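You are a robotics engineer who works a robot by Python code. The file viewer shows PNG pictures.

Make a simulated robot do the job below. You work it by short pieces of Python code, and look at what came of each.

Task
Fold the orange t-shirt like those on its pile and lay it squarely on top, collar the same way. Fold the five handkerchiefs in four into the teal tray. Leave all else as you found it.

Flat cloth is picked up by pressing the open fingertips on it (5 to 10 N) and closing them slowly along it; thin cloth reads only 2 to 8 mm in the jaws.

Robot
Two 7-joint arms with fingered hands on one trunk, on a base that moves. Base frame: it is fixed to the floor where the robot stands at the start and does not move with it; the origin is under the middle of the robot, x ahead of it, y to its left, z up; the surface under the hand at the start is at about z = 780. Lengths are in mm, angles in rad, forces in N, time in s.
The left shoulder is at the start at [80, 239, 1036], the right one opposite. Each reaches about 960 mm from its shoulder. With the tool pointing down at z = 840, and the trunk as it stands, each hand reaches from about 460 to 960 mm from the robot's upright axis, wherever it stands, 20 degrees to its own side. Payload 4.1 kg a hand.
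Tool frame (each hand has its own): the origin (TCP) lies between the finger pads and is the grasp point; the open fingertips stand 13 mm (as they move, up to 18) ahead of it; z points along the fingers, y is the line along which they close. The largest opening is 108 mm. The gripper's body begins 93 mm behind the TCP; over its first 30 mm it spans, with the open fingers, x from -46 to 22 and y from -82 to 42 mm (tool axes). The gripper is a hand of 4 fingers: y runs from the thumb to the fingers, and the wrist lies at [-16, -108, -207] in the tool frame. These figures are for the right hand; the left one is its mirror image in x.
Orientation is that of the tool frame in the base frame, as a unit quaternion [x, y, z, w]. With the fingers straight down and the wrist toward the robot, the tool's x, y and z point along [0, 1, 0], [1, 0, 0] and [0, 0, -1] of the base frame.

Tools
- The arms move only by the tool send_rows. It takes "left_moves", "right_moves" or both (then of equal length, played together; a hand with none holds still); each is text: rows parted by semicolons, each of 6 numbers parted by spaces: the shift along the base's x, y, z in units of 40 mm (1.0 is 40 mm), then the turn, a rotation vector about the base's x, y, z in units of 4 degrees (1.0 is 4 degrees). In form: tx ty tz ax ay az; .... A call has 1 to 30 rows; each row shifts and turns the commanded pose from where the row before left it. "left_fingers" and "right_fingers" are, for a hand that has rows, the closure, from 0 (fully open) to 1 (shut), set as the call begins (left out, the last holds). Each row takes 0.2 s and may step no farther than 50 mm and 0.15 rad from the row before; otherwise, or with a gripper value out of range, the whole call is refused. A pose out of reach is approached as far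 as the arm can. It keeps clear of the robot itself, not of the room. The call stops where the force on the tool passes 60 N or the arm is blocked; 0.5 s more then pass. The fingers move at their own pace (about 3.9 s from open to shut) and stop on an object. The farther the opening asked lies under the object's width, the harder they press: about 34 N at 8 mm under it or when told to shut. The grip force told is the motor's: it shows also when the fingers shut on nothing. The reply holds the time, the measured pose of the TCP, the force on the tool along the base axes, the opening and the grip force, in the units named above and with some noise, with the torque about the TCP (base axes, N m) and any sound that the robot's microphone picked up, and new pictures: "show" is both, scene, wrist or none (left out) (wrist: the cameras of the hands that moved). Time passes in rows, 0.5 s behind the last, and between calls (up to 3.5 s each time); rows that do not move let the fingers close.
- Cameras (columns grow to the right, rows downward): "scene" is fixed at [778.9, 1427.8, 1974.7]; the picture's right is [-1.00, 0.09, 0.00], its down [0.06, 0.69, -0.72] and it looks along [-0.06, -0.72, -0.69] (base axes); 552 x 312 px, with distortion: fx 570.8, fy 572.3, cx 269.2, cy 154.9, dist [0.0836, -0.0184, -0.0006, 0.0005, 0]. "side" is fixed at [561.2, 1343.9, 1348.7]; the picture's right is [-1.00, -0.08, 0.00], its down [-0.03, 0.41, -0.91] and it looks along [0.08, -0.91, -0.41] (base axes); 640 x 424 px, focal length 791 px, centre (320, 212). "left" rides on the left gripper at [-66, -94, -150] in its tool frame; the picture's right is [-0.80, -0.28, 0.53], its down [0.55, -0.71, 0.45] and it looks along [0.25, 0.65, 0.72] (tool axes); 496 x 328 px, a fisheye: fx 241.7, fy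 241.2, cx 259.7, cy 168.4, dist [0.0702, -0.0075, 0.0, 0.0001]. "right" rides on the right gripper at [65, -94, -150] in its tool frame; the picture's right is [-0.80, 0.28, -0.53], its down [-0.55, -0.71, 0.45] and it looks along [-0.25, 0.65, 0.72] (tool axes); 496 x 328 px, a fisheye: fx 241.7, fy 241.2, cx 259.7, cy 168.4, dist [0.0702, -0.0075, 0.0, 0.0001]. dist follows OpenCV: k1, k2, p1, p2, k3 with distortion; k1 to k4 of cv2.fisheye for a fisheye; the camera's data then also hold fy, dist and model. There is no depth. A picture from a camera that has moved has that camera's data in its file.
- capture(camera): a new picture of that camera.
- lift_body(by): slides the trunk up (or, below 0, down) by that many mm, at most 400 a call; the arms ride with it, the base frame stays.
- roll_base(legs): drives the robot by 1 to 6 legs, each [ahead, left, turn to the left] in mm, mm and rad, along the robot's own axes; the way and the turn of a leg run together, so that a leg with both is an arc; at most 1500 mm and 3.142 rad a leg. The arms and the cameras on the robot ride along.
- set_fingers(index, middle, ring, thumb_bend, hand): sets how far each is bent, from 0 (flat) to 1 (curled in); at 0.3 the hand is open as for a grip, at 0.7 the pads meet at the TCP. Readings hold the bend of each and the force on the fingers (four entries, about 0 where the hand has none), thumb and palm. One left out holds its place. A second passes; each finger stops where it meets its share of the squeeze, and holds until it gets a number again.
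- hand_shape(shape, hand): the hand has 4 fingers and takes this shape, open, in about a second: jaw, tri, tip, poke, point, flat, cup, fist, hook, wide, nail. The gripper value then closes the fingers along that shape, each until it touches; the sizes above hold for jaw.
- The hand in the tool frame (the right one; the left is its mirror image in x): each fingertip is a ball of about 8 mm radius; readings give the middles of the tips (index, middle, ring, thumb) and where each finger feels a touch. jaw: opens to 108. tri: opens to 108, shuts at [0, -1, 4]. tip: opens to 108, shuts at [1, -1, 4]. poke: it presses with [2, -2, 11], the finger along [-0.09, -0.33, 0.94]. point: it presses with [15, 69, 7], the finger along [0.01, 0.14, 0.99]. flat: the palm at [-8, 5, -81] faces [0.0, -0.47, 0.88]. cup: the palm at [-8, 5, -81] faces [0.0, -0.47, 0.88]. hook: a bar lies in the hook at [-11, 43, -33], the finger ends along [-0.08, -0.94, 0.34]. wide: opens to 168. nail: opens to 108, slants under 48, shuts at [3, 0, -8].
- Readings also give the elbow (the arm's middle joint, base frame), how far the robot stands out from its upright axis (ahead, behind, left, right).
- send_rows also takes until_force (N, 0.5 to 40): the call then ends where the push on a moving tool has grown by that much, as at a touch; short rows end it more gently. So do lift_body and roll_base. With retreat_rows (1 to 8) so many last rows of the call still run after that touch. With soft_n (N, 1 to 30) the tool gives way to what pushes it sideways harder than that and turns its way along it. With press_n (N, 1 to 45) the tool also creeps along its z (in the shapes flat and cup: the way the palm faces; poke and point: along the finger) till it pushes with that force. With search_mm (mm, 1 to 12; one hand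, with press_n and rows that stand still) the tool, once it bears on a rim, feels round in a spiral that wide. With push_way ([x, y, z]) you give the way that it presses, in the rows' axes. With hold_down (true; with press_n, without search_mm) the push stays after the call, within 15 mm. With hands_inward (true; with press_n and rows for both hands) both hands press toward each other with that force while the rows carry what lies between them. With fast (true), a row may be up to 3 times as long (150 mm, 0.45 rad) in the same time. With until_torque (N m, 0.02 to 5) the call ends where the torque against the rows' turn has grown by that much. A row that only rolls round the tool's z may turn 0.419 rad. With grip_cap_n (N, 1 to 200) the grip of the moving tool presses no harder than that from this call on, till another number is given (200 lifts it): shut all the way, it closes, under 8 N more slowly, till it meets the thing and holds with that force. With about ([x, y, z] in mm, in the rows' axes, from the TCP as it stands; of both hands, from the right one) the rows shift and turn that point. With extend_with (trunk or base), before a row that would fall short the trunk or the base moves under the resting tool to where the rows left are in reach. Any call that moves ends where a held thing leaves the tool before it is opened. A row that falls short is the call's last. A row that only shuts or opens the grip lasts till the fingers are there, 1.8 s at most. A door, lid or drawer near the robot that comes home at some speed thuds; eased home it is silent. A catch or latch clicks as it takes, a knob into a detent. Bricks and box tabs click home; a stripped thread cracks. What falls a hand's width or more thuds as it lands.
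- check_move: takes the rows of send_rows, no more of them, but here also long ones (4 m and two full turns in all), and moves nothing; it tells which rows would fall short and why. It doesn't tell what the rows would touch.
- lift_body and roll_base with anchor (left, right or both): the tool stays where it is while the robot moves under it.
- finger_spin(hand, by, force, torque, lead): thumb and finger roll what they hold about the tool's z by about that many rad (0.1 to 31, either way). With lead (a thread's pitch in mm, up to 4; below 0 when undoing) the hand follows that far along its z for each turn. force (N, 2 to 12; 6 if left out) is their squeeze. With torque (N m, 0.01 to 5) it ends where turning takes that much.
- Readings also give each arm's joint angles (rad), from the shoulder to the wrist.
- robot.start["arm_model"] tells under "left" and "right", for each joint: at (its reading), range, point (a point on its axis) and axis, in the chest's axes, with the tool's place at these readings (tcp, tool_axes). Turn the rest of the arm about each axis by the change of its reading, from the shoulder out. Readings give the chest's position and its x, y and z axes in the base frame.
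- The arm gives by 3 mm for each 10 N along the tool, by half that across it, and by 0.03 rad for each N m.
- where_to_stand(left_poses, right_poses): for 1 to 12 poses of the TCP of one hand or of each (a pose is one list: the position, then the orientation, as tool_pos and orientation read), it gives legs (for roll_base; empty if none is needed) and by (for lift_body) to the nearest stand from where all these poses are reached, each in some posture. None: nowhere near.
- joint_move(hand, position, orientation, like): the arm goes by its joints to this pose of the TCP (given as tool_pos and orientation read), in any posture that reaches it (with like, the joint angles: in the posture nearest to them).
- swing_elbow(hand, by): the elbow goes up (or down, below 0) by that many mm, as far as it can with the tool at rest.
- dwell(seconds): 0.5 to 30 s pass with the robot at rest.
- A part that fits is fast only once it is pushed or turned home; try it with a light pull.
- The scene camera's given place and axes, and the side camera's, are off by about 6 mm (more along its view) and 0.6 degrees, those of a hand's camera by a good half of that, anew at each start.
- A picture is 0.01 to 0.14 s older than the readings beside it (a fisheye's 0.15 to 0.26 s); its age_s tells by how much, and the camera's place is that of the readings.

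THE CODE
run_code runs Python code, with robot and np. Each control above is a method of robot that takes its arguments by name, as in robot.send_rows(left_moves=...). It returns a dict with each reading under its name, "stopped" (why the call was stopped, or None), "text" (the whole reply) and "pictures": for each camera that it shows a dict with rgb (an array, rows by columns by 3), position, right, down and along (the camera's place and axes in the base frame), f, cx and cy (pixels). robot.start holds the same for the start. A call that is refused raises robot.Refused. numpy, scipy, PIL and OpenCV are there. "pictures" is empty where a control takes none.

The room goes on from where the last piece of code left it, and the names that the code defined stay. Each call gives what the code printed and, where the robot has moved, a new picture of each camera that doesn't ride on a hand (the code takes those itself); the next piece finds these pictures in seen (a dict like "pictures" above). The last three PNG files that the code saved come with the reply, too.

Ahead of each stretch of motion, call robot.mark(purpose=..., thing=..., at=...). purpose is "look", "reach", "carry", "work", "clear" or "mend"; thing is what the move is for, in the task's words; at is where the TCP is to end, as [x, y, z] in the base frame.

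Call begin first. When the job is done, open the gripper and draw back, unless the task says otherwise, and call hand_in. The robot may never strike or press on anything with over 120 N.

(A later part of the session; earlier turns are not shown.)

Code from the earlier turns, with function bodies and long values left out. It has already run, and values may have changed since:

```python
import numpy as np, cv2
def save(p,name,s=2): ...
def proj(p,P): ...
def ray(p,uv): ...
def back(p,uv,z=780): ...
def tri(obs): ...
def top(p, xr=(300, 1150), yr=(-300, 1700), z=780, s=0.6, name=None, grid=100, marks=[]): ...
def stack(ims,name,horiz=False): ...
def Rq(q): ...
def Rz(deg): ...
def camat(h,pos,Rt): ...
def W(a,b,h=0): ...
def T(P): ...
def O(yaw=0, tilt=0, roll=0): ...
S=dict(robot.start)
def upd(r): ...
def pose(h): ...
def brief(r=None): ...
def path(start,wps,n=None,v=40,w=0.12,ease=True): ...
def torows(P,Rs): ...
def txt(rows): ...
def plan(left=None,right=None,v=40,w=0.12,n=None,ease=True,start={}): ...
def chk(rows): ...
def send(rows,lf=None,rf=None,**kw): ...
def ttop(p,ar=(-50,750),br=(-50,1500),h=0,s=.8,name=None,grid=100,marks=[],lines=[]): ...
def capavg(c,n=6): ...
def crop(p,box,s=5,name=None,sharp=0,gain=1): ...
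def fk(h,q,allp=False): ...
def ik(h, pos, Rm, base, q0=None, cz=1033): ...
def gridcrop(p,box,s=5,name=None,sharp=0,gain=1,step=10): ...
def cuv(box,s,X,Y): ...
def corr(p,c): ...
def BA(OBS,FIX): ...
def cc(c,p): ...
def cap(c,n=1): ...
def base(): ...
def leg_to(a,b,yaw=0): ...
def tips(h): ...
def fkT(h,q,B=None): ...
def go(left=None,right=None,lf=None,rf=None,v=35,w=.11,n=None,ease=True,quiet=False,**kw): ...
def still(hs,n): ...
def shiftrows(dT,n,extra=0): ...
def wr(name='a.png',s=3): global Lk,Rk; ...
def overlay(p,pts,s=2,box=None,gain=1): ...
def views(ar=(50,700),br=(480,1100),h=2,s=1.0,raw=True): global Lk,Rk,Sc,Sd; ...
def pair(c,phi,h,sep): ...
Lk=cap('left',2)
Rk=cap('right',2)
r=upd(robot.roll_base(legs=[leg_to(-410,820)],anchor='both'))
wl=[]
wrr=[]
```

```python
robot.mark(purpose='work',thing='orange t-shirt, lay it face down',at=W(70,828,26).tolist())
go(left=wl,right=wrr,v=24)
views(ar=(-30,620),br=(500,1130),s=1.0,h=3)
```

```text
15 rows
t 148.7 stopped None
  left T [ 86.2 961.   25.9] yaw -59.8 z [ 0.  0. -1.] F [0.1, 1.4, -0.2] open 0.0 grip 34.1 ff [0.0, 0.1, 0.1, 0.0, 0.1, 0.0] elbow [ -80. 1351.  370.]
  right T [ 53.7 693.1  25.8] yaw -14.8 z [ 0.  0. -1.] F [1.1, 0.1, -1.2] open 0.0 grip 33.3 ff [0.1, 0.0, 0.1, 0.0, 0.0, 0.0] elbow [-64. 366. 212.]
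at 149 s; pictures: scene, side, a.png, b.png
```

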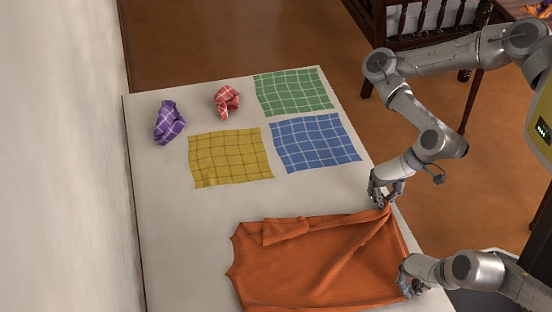

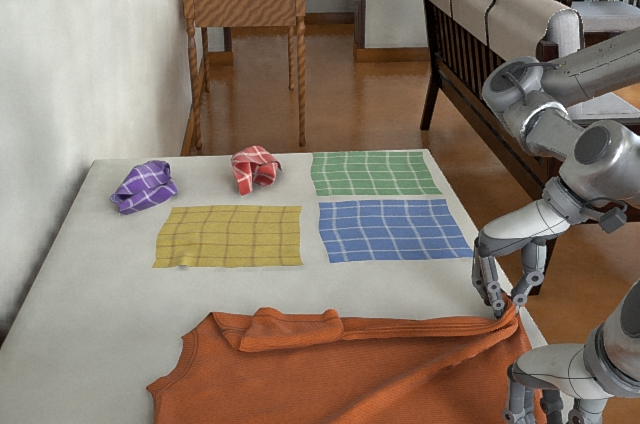

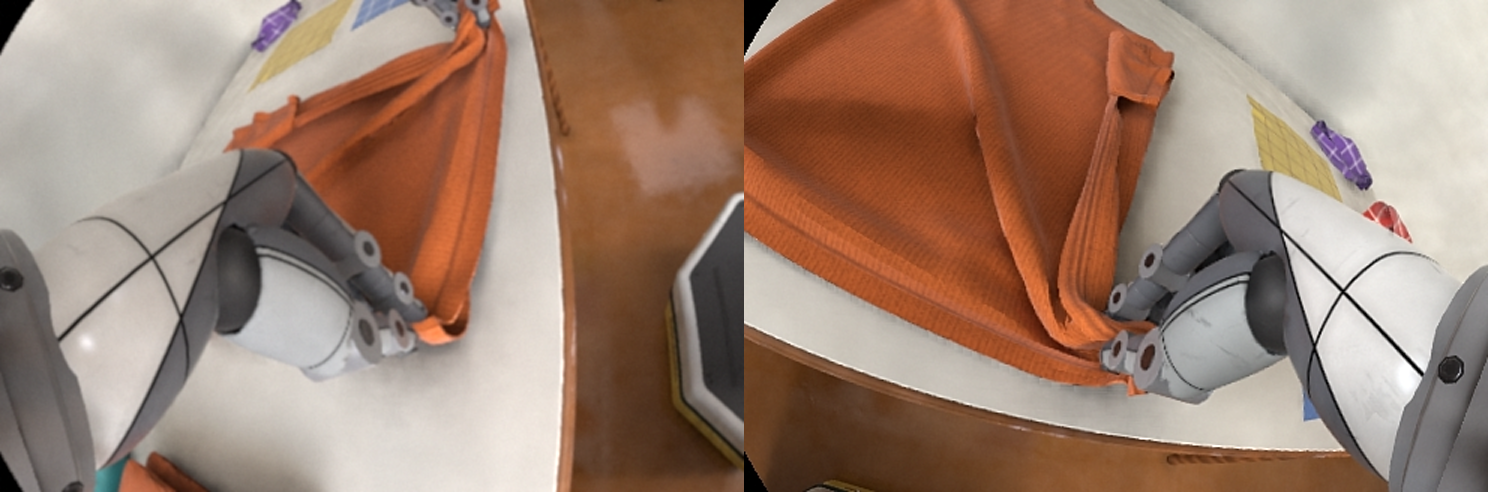

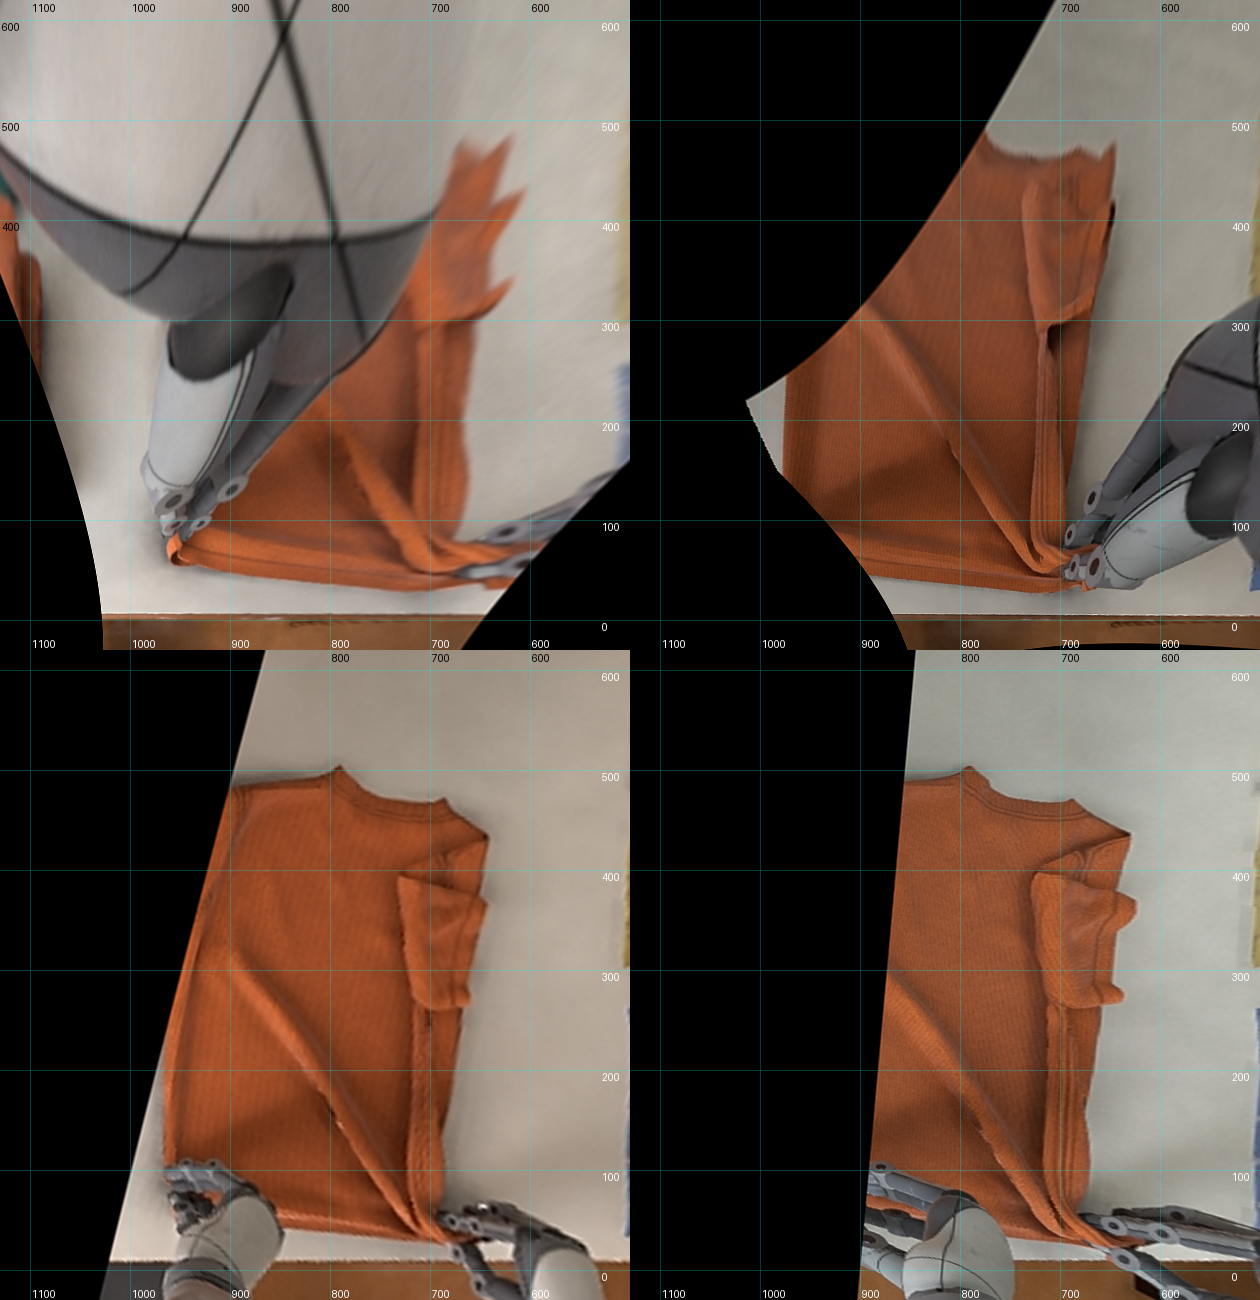

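```python
Lk=cap('left',8); Rk=cap('right',6); Sc=cap('scene',8); Sd=cap('side',6)
stack([crop(Lk,(220,0,380,260),4,None,.8,1.2),crop(Rk,(0,60,300,300),3.2,None,.3,1.4)],'a.png',True)
crop(Sc,(215,180,440,312),6,'b.png',.5,1.3)
crop(Sd,(130,280,580,424),3.2,'c.png',.3,1.3)
```

```text
at 149 s; pictures: a.png, b.png, c.png
```

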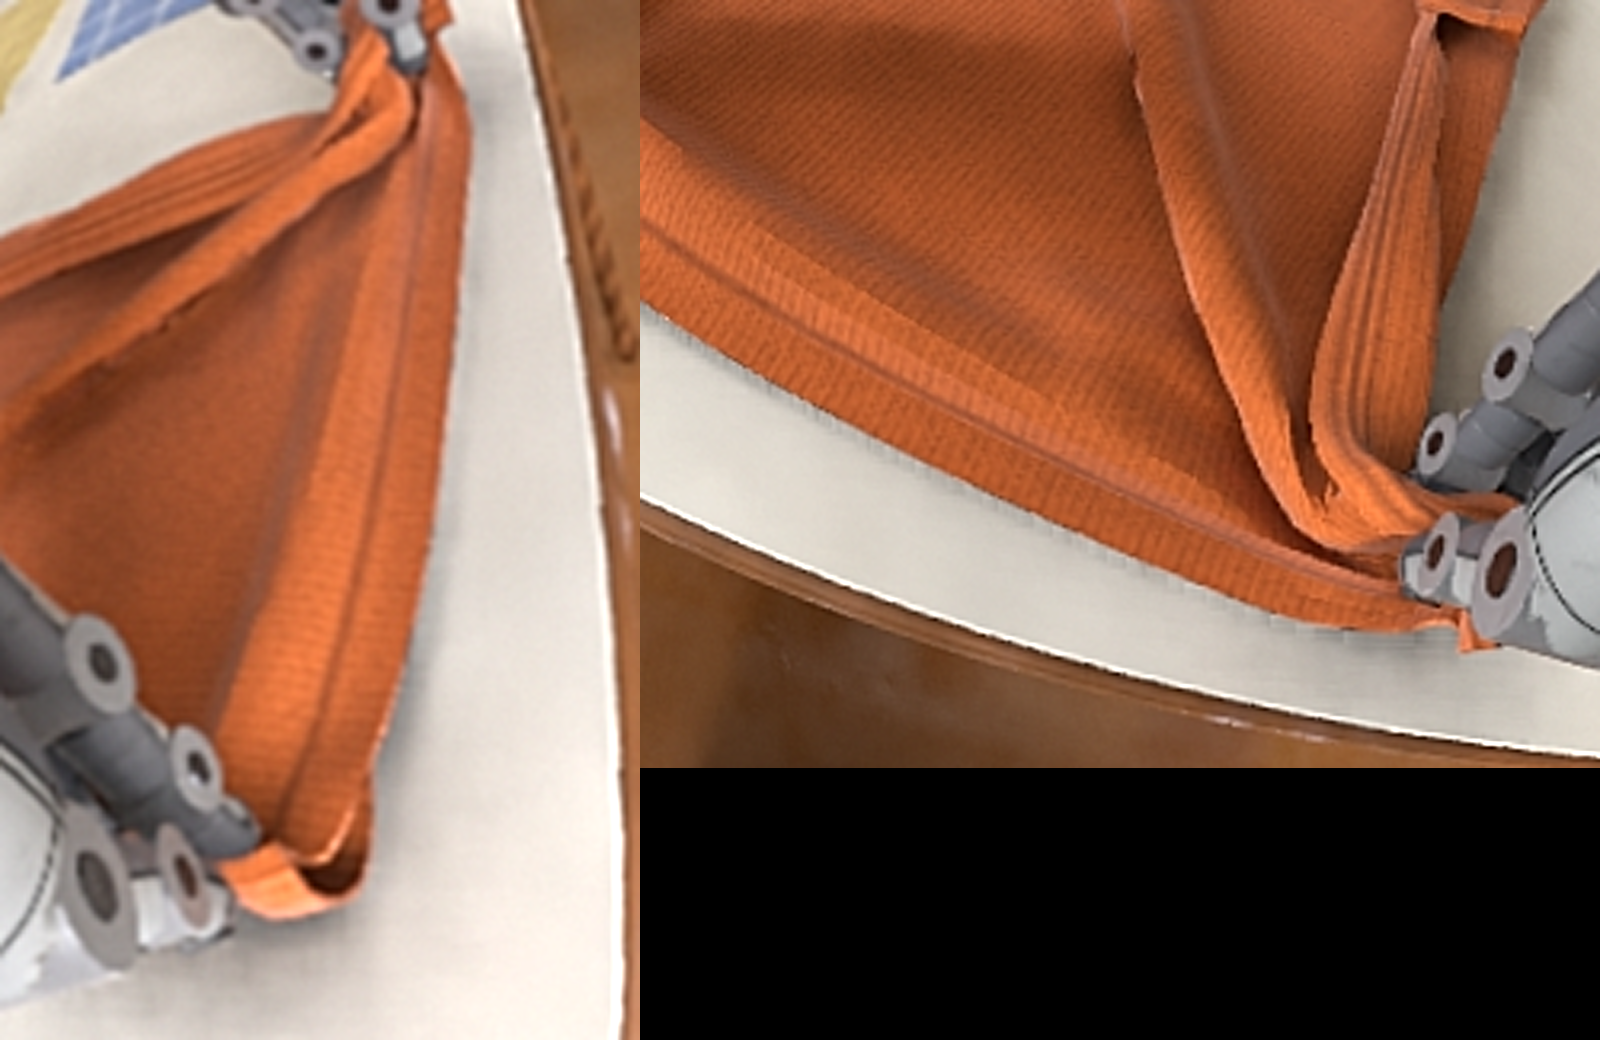

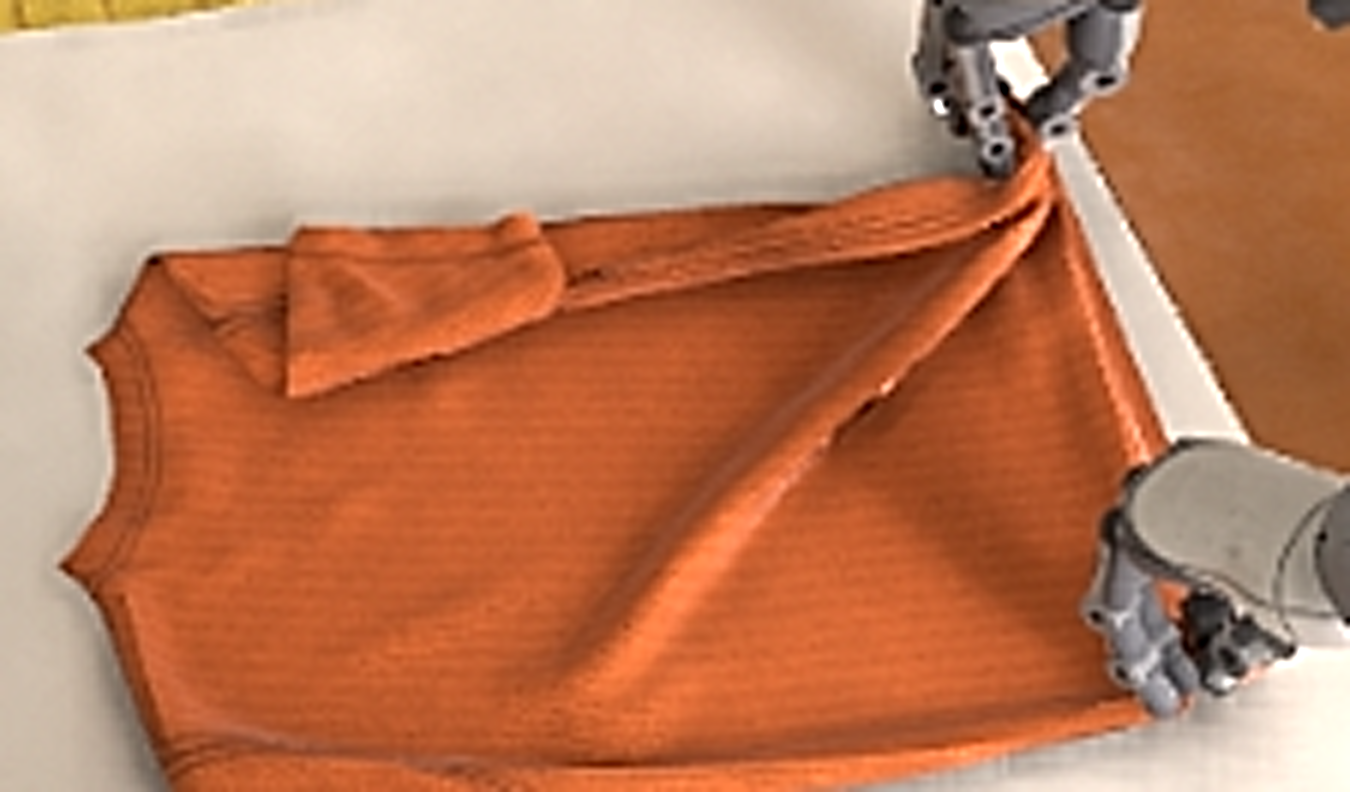

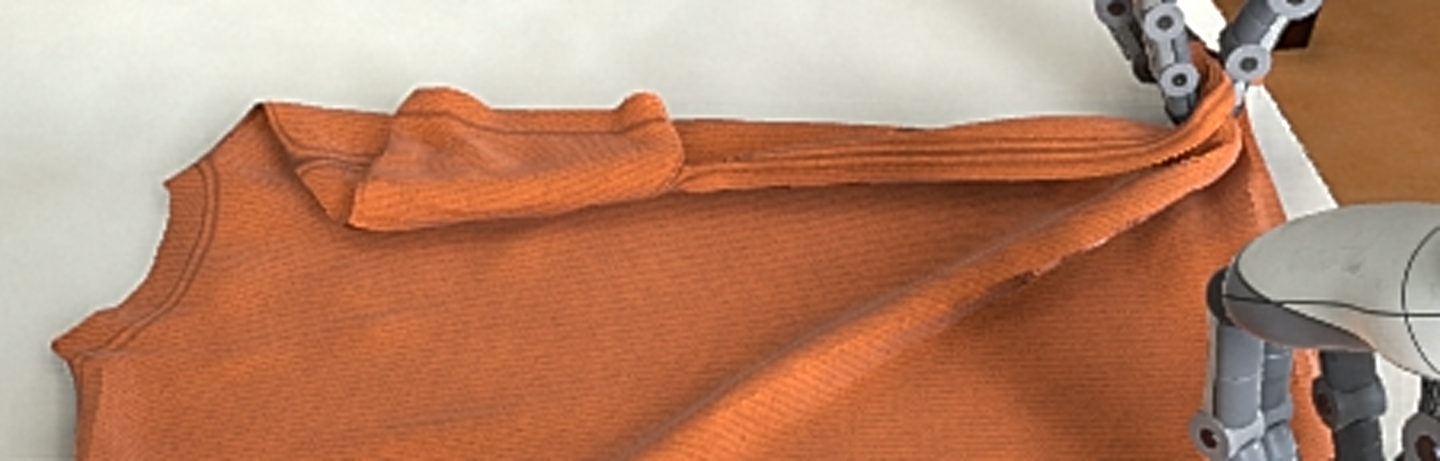

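```python
robot.mark(purpose='work',thing='orange t-shirt, fold right side in at the hem',at=W(48,775,20).tolist())
go(left=[(W(70,966,17),O(-62,0))],right=[(W(44,728,48),O(-18,0)),(W(50,778,21),O(-22,0))],v=15)
robot.mark(purpose='clear',thing='orange t-shirt, right hem corner',at=W(200,700,150).tolist())
r=send({'right':shiftrows((0,6,3),6)},rf=.68); brief(r)
go(right=[(W(55,775,70),O(-18,0)),(W(200,700,160),O(0,0))],v=30)
views(ar=(-30,620),br=(500,1130),s=1.0,h=3)
```

```text
8 rows
t 150.9 stopped None
  left T [ 69.8 966.3  17.1] yaw -62.2 z [-0. -0. -1.] F [1.0, 1.3, 0.6] open 0.0 grip 34.5 ff [0.1, 0.0, 0.1, 0.0, 0.0, 0.0] elbow [ -88. 1357.  367.]
  right T [ 49.9 778.5  21.4] yaw -21.9 z [ 0.   -0.01 -1.  ] F [0.3, -0.4, 0.7] open 0.0 grip 34.2 ff [0.1, 0.0, 0.0, 0.0, 0.0, 0.0] elbow [ 14. 472. 247.]
t 152.6 stopped None
  left T [ 70.  966.6  17. ] yaw -62.2 z [-0. -0. -1.] F [0.8, 1.1, 0.7] open 0.0 grip 33.9 ff [0.1, 0.0, 0.0, 0.0, 0.0, 0.0] elbow [ -88. 1357.  367.]
  right T [ 49.4 784.3  24.2] yaw -21.9 z [ 0.   -0.01 -1.  ] F [1.0, -1.7, -1.3] open 28.0 grip 4.7 ff [0.0, 0.0, 0.1, 0.0, 0.0, 0.1] elbow [ 31. 486. 283.]
9 rows
t 153.5 stopped stopped in row 3 (right hand): the held thing left the tool; the commanded pose is now the measured one
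  left T [ 69.7 966.2  17. ] yaw -62.2 z [-0. -0. -1.] F [0.4, 1.1, 0.7] open 0.0 grip 33.8 ff [0.0, 0.0, 0.0, 0.0, 0.0, 0.1] elbow [ -88. 1357.  367.]
  right T [ 56.5 773.2  74.3] yaw -17.7 z [-0.  0. -1.] F [1.6, -1.0, -2.3] open 31.5 grip 0.0 ff [0.1, 0.1, 0.0, 0.1, 0.0, 0.0] elbow [ 39. 467. 343.]
t: 153.5
left_tool_pos: [364.6, 709.3, 799.0]
left_orientation: [0.947, 0.321, -0.001, 0.001]
left_wrist_force: [0.4, 1.1, 0.7]
left_wrist_torque: [-0.24, 0.02, 0.03]
left_opening: 0.0
left_grasp_force: 33.8
left_shape: jaw
left_bend: [0.7, 0.71, 0.72, 0.7]
left_finger forces: [0.0, 0.0, 0.0, 0.0, 0.0, 0.1]
left_fingertips: [[-11.6, 2.7, 4.9], [10.6, 1.8, 4.1], [27.6, -1.1, -0.5], [-0.7, -5.4, 3.3
at 154 s; pictures: scene, side, a.png, b.png
```

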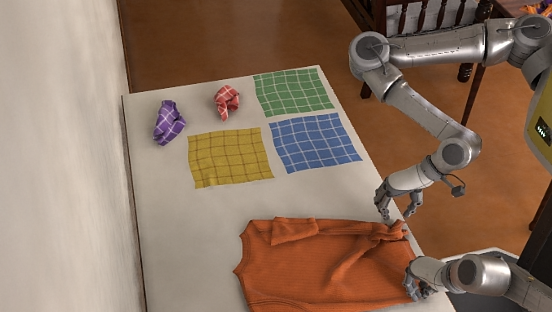

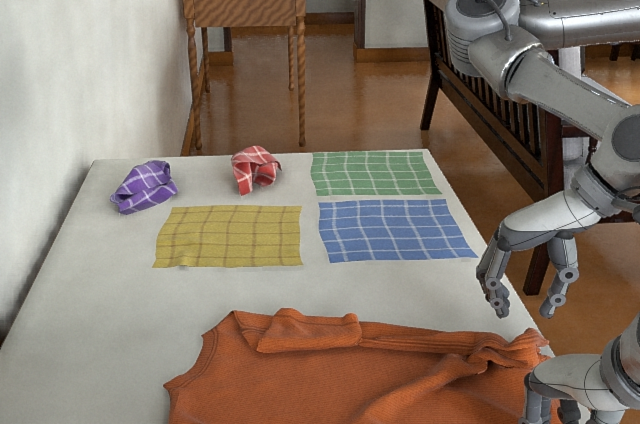

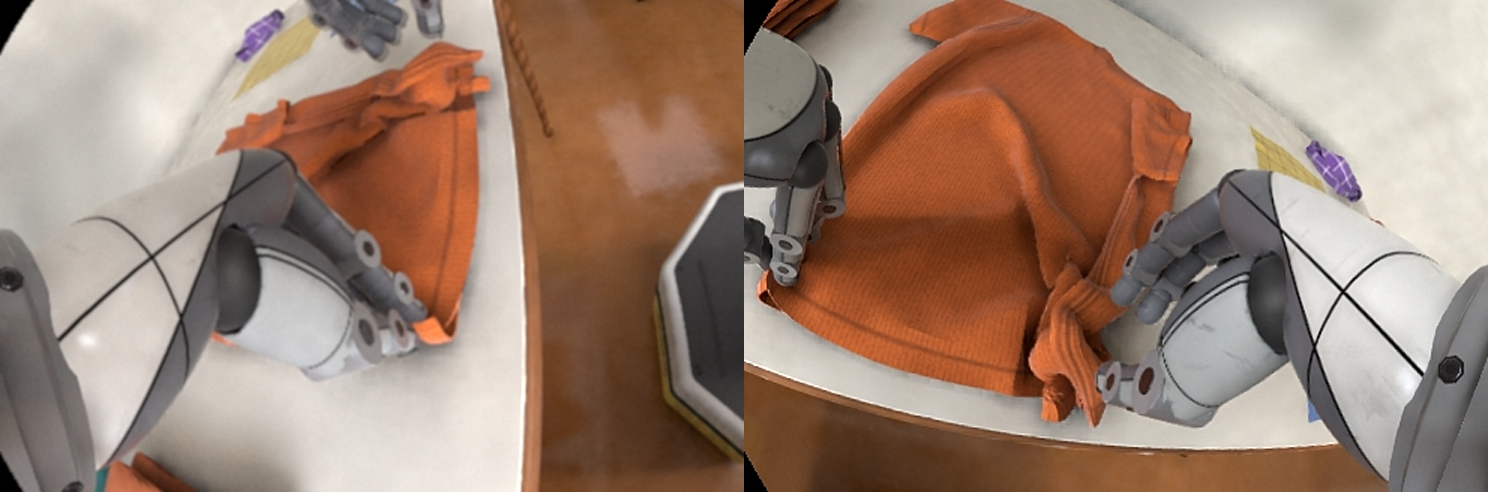

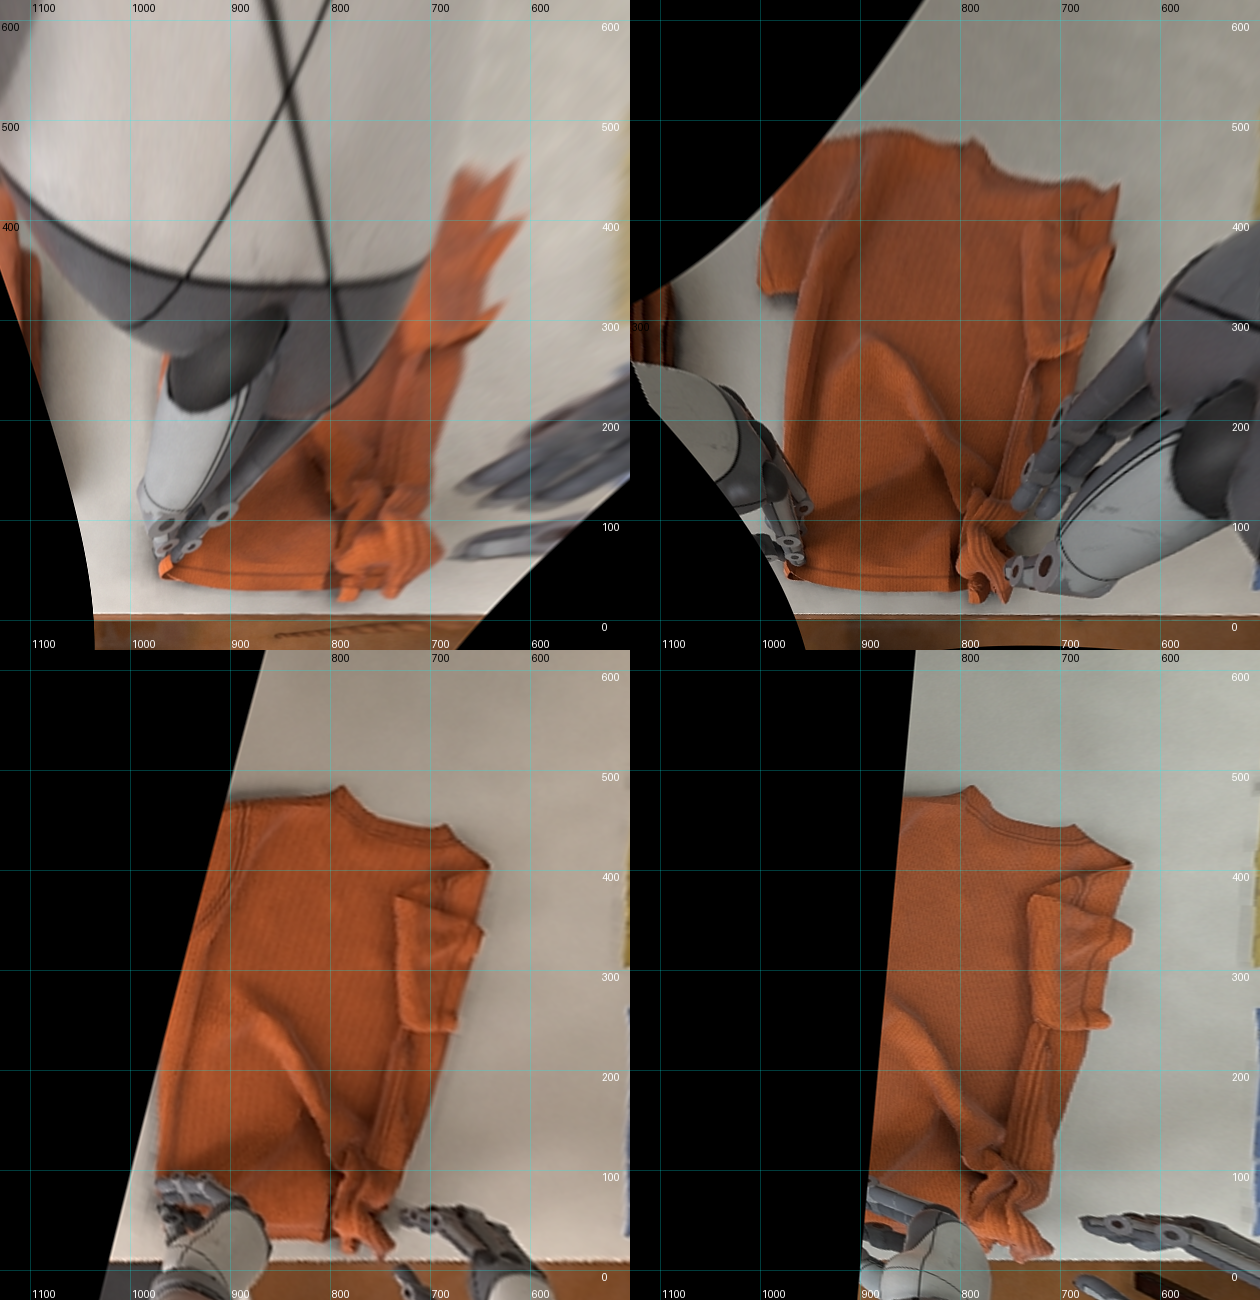

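```python
print(chk(plan(right=[(W(400,662,15),O(-14,1.8)),(W(495,632,30),O(-14,12))])))
robot.mark(purpose='reach',thing='orange t-shirt, right shoulder corner',at=W(400,662,15).tolist())
go(right=[(W(220,715,130),O(-14,0)),(W(385,668,80),O(-14,1.8))],lf=None,rf=.66,v=36)
views(ar=(-30,620),br=(500,1130),s=1.0,h=3)
gridcrop(cap('right',4),(0,60,330,328),4,'c.png',.3,1.4,20)
```

```text
every row is in reach
right fingertips at the last pose, as now bent (base frame): [[865.0, 458.0, 813.0], [864.0, 439.0, 813.0], [862.0, 422.0, 817.0], [816.0, 450.0, 804.0]]
12 rows
t 156.6 stopped None
  left T [ 69.7 966.2  17.3] yaw -62.2 z [ 0. -0. -1.] F [0.4, 0.9, -0.1] open 0.0 grip 33.8 ff [0.0, 0.0, 0.1, 0.0, 0.1, 0.0] elbow [ -88. 1358.  367.]
  right T [384.7 667.5  80.5] yaw -13.7 z [ 0.03 -0.   -1.  ] F [0.8, 0.4, -0.9] open 35.8 grip 0.1 ff [0.0, 0.0, 0.0, 0.1, 0.0, 0.0] elbow [ 33. 441. 371.]
at 157 s; pictures: scene, side, a.png, b.png, c.png
```

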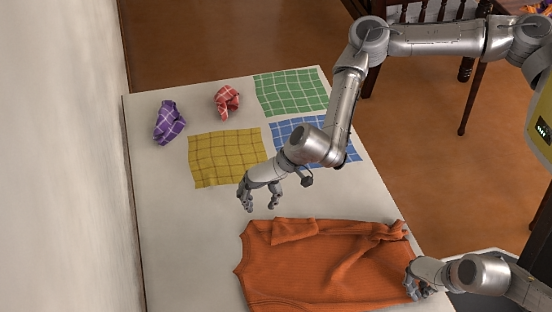

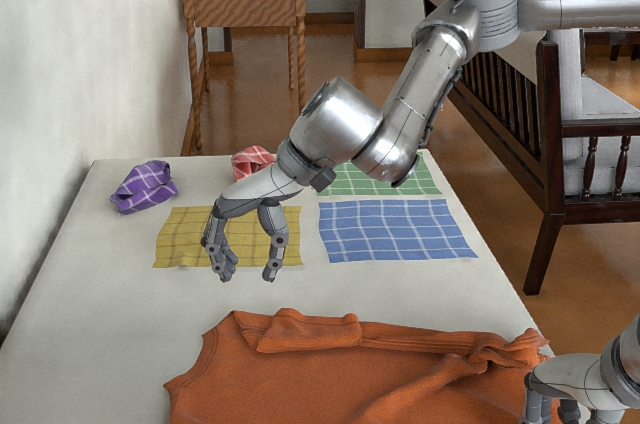

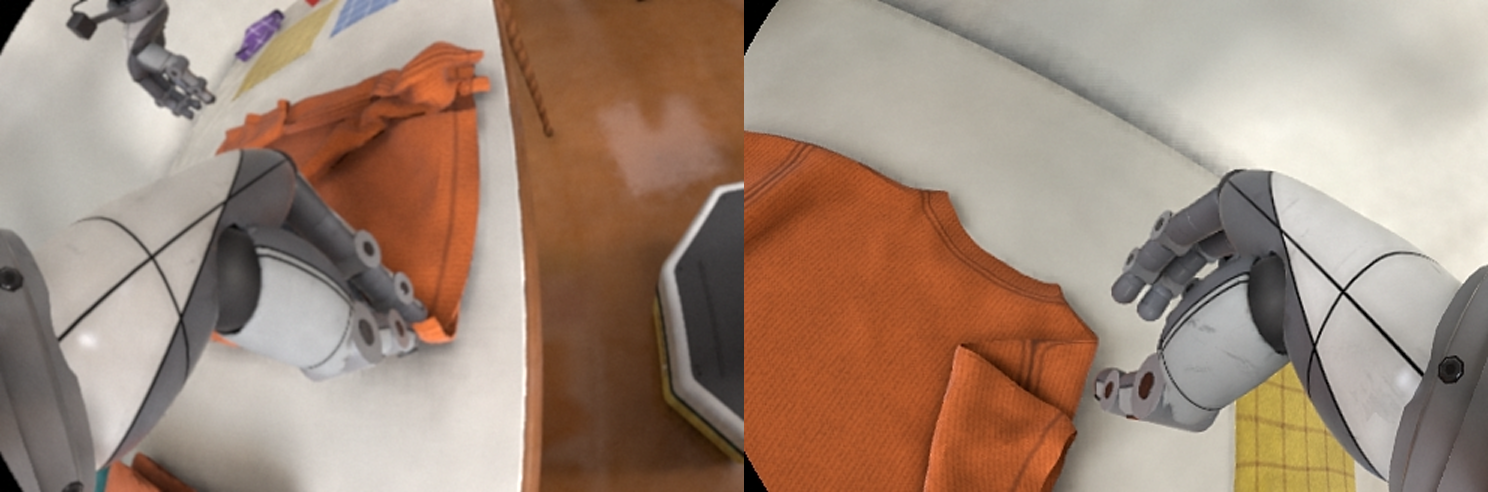

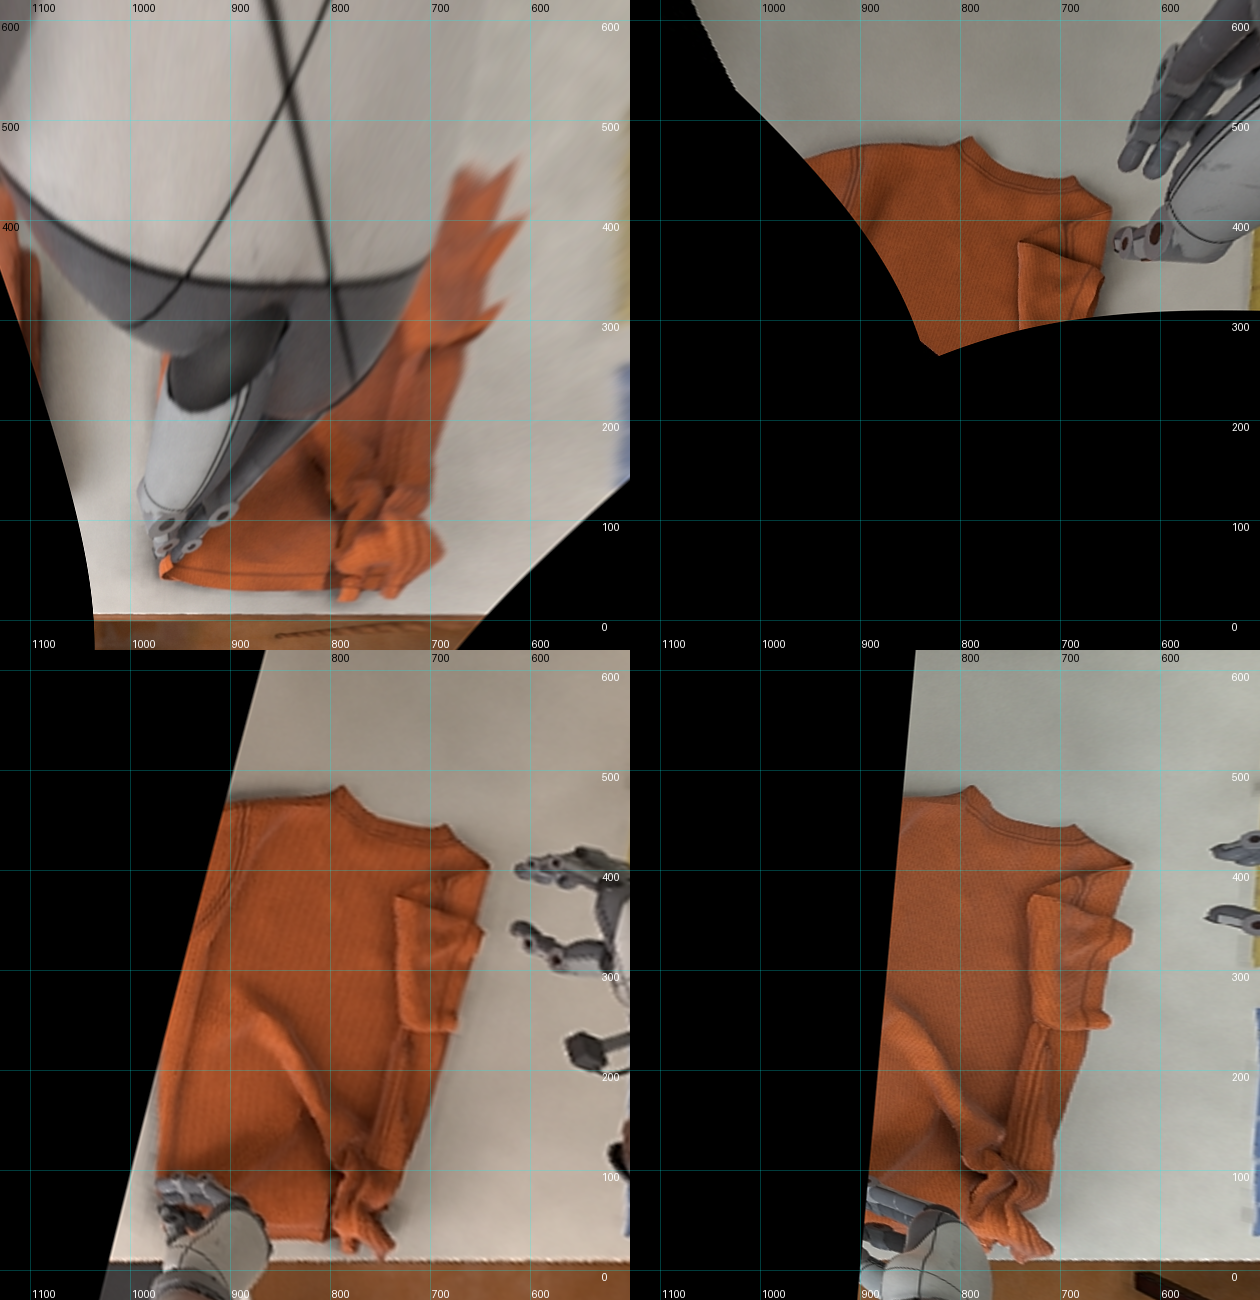

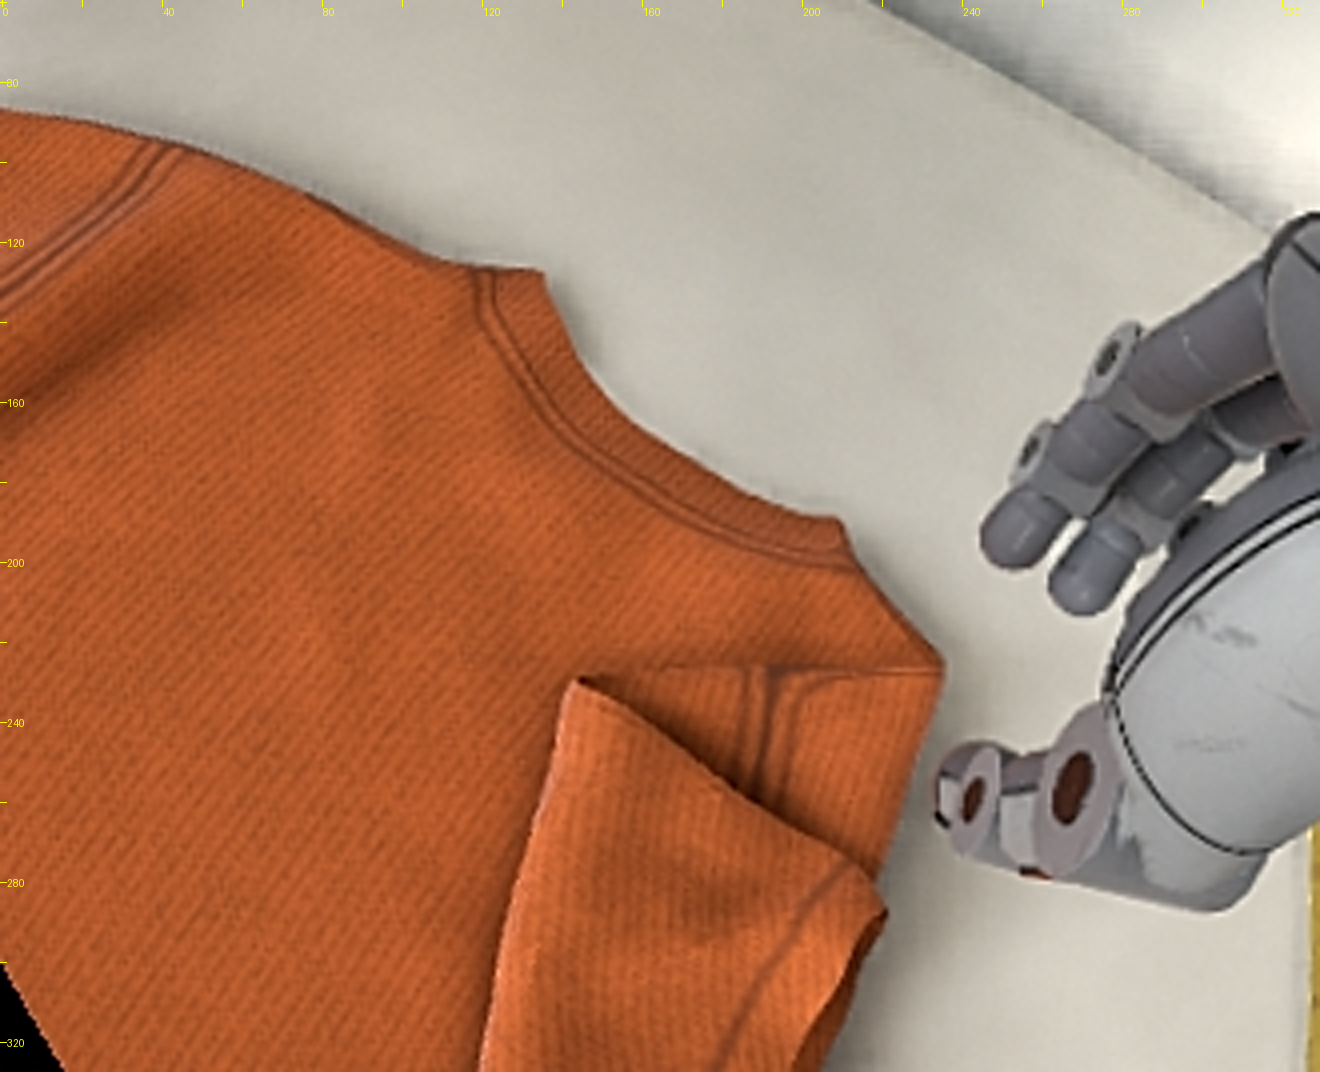

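```python
go(right=[(W(396,678,18),O(-14,1))],v=22)
r=send(still(('right',),4),press_n=7); brief(r)
rows={'right':shiftrows((88,-14,0),12),'left':np.r_[np.zeros((6,6)),shiftrows((42,-8,0),6)]}
print(chk(rows)[:200])
robot.mark(purpose='work',thing='orange t-shirt, draw the right side out',at=W(484,664,14).tolist())
r=send(rows,press_n=7); brief(r)
views(ar=(-30,620),br=(500,1130),s=1.0,h=3)
```

```text
4 rows
t 157.9 stopped None
  left T [ 69.9 966.3  17.2] yaw -62.2 z [-0. -0. -1.] F [-0.1, 1.1, -0.6] open 0.0 grip 34.3 ff [0.0, 0.1, 0.1, 0.0, 0.0, 0.1] elbow [ -88. 1358.  367.]
  right T [396.9 678.8  16.9] yaw -14.4 z [ 0.02 -0.   -1.  ] F [2.0, 0.4, -1.3] open 35.8 grip 0.1 ff [0.0, 0.0, 0.1, 0.0, 0.0, 0.0] elbow [ 39. 471. 331.]
t 159.2 stopped None
  left T [ 69.5 966.3  17.2] yaw -62.2 z [ 0. -0. -1.] F [-0.1, 1.2, -0.5] open 0.0 grip 34.3 ff [0.0, 0.1, 0.0, 0.0, 0.0, 0.1] elbow [ -88. 1357.  367.]
  right T [396.5 678.8  12.5] yaw -14.3 z [ 0.02 -0.   -1.  ] F [0.2, 0.2, 7.7] open 36.5 grip 0.0 ff [0.0, 0.1, 0.0, 0.0, 0.0, 0.1] elbow [ 39. 472. 327.]
every row is in reach
left fingertips at the last pose, as now bent (base frame): [[401.0, 699.0, 794.0], [417.0, 714.0, 795.0], [429.0, 725.0, 799.0], [403.0, 713.0, 796.0]]
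right fingertips at the l
t 162.1 stopped None
  left T [110.7 958.4  12.1] yaw -62.1 z [ 0.   -0.01 -1.  ] F [-3.2, 1.8, 8.0] open 0.0 grip 33.9 ff [0.0, 0.0, 0.0, 0.0, 0.0, 0.0] elbow [ -64. 1337.  371.]
  right T [484.8 666.   12.4] yaw -14.4 z [ 0.02 -0.   -1.  ] F [-1.8, -0.7, 4.9] open 37.8 grip 0.0 ff [0.0, 0.1, 0.1, 0.0, 0.0, 0.0] elbow [ 50. 580. 301.]
at 162 s; pictures: scene, side, a.png, b.png
```

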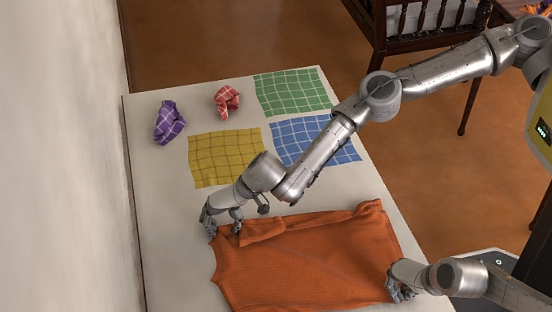

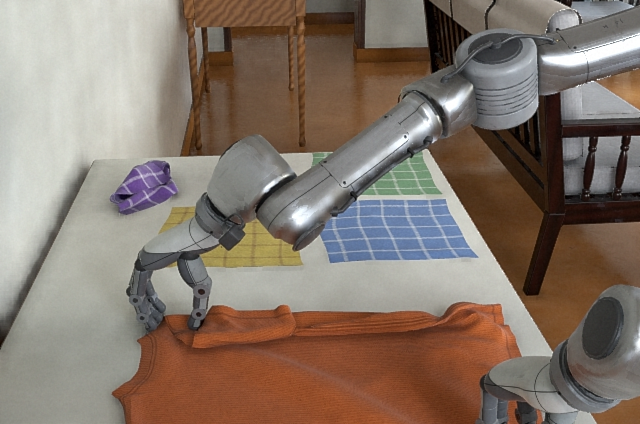

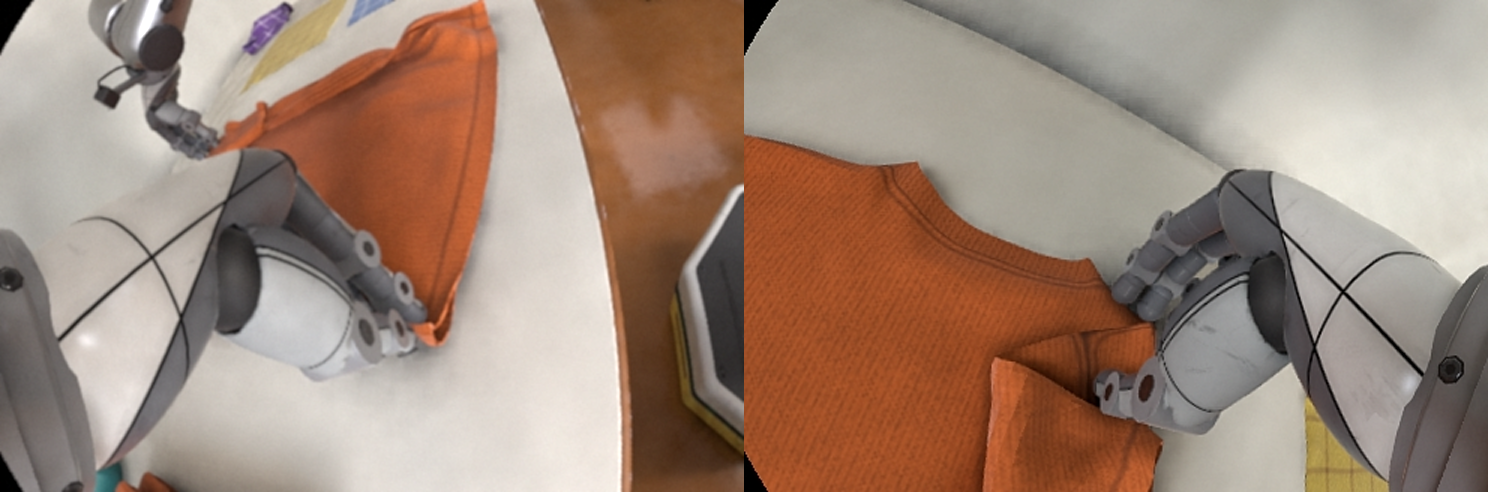

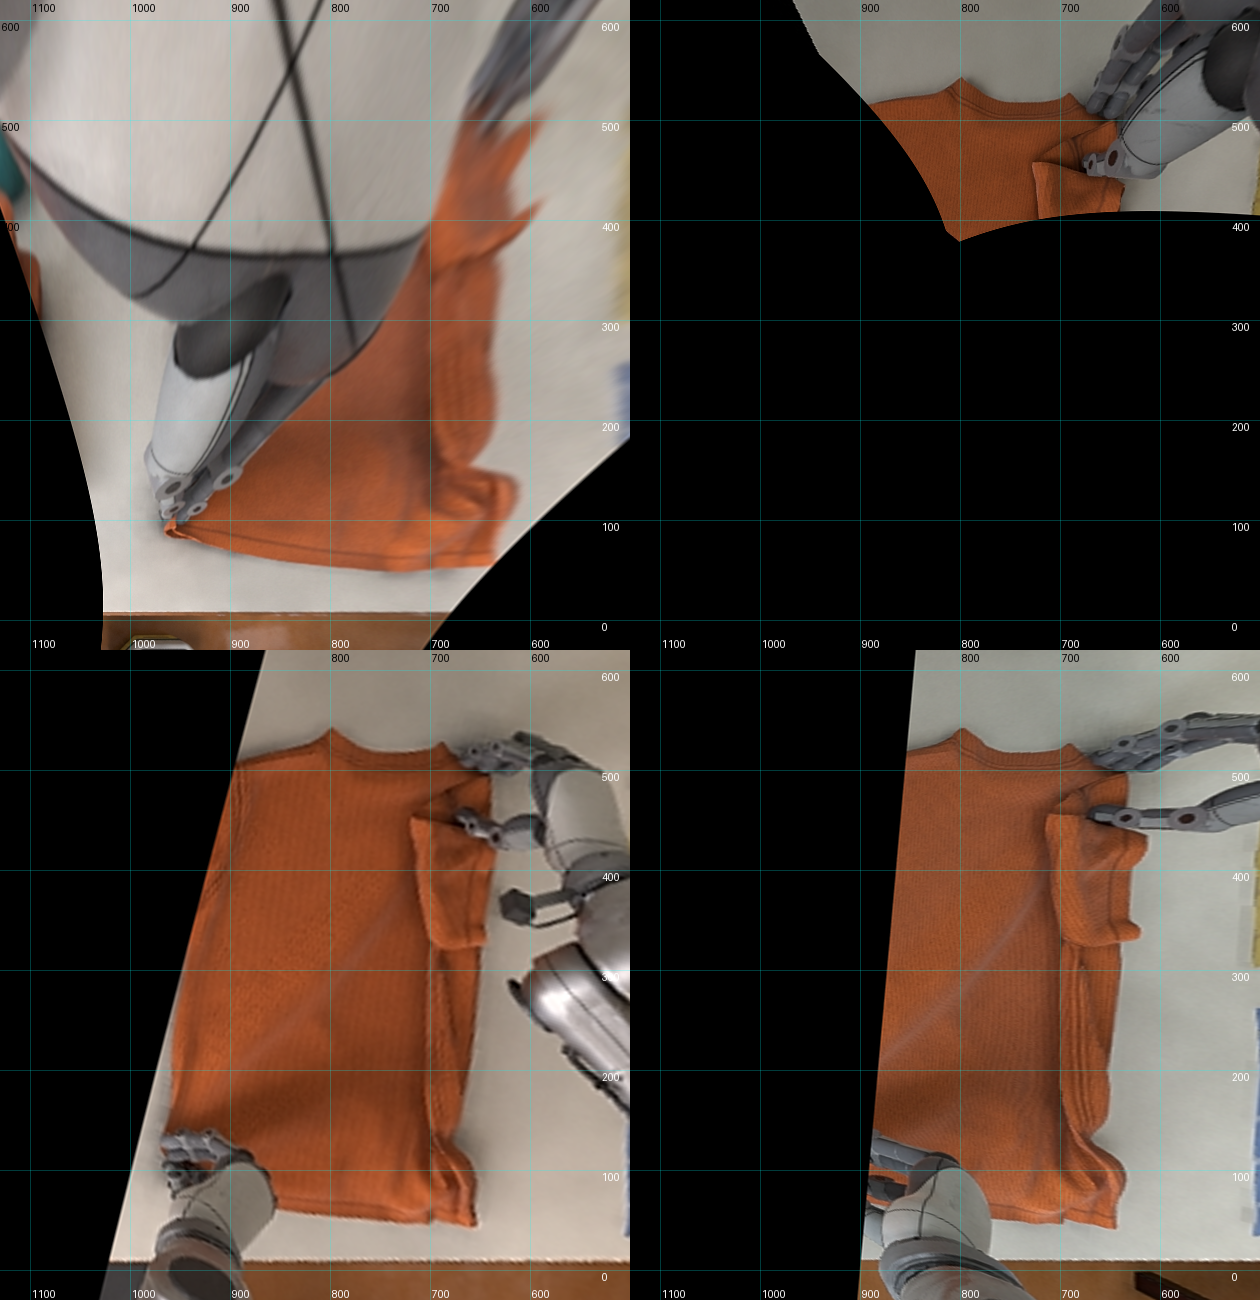

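```python
robot.mark(purpose='clear',thing='orange t-shirt, left hem corner',at=W(110,960,50).tolist())
r=send({'left':shiftrows((-4,8,1),7)},lf=.66); brief(r)
robot.mark(purpose='reach',thing='orange t-shirt, right sleeve and right hem corner',at=W(415,645,25).tolist())
go(left=[(W(105,962,70),O(-66,0)),(W(85,760,110),O(-90,0))],right=[(W(478,664,60),O(-8,0)),(W(400,630,95),O(40,0))],v=30)
views(ar=(-30,620),br=(500,1130),s=1.0,h=3)
```

```text
t 164.0 stopped None
  left T [107.7 965.4  12.3] yaw -62.3 z [ 0.01 -0.01 -1.  ] F [1.1, -0.6, 4.6] open 37.0 grip 0.1 ff [0.0, 0.0, 0.1, 0.0, 0.0, 0.0] elbow [ -70. 1342.  372.]
  right T [485.3 666.1  12.3] yaw -14.3 z [ 0.02 -0.   -1.  ] F [-1.4, -0.4, 6.5] open 37.0 grip 0.1 ff [0.1, 0.1, 0.1, 0.0, 0.1, 0.0] elbow [ 51. 579. 302.]
11 rows
t 167.4 stopped None
  left T [ 85.1 760.7 107. ] yaw -89.8 z [ 0.    0.01 -1.  ] F [1.2, 1.6, 0.6] open 36.0 grip 0.1 ff [0.0, 0.0, 0.0, 0.1, 0.1, 0.0] elbow [  36. 1163.  483.]
  right T [398.8 628.3  90.9] yaw 40.0 z [ 0.01 -0.   -1.  ] F [1.4, -0.4, -1.3] open 36.2 grip 0.1 ff [0.0, 0.0, 0.1, 0.0, 0.1, 0.1] elbow [ 15. 403. 377.]
at 167 s; pictures: scene, side, a.png, b.png
```

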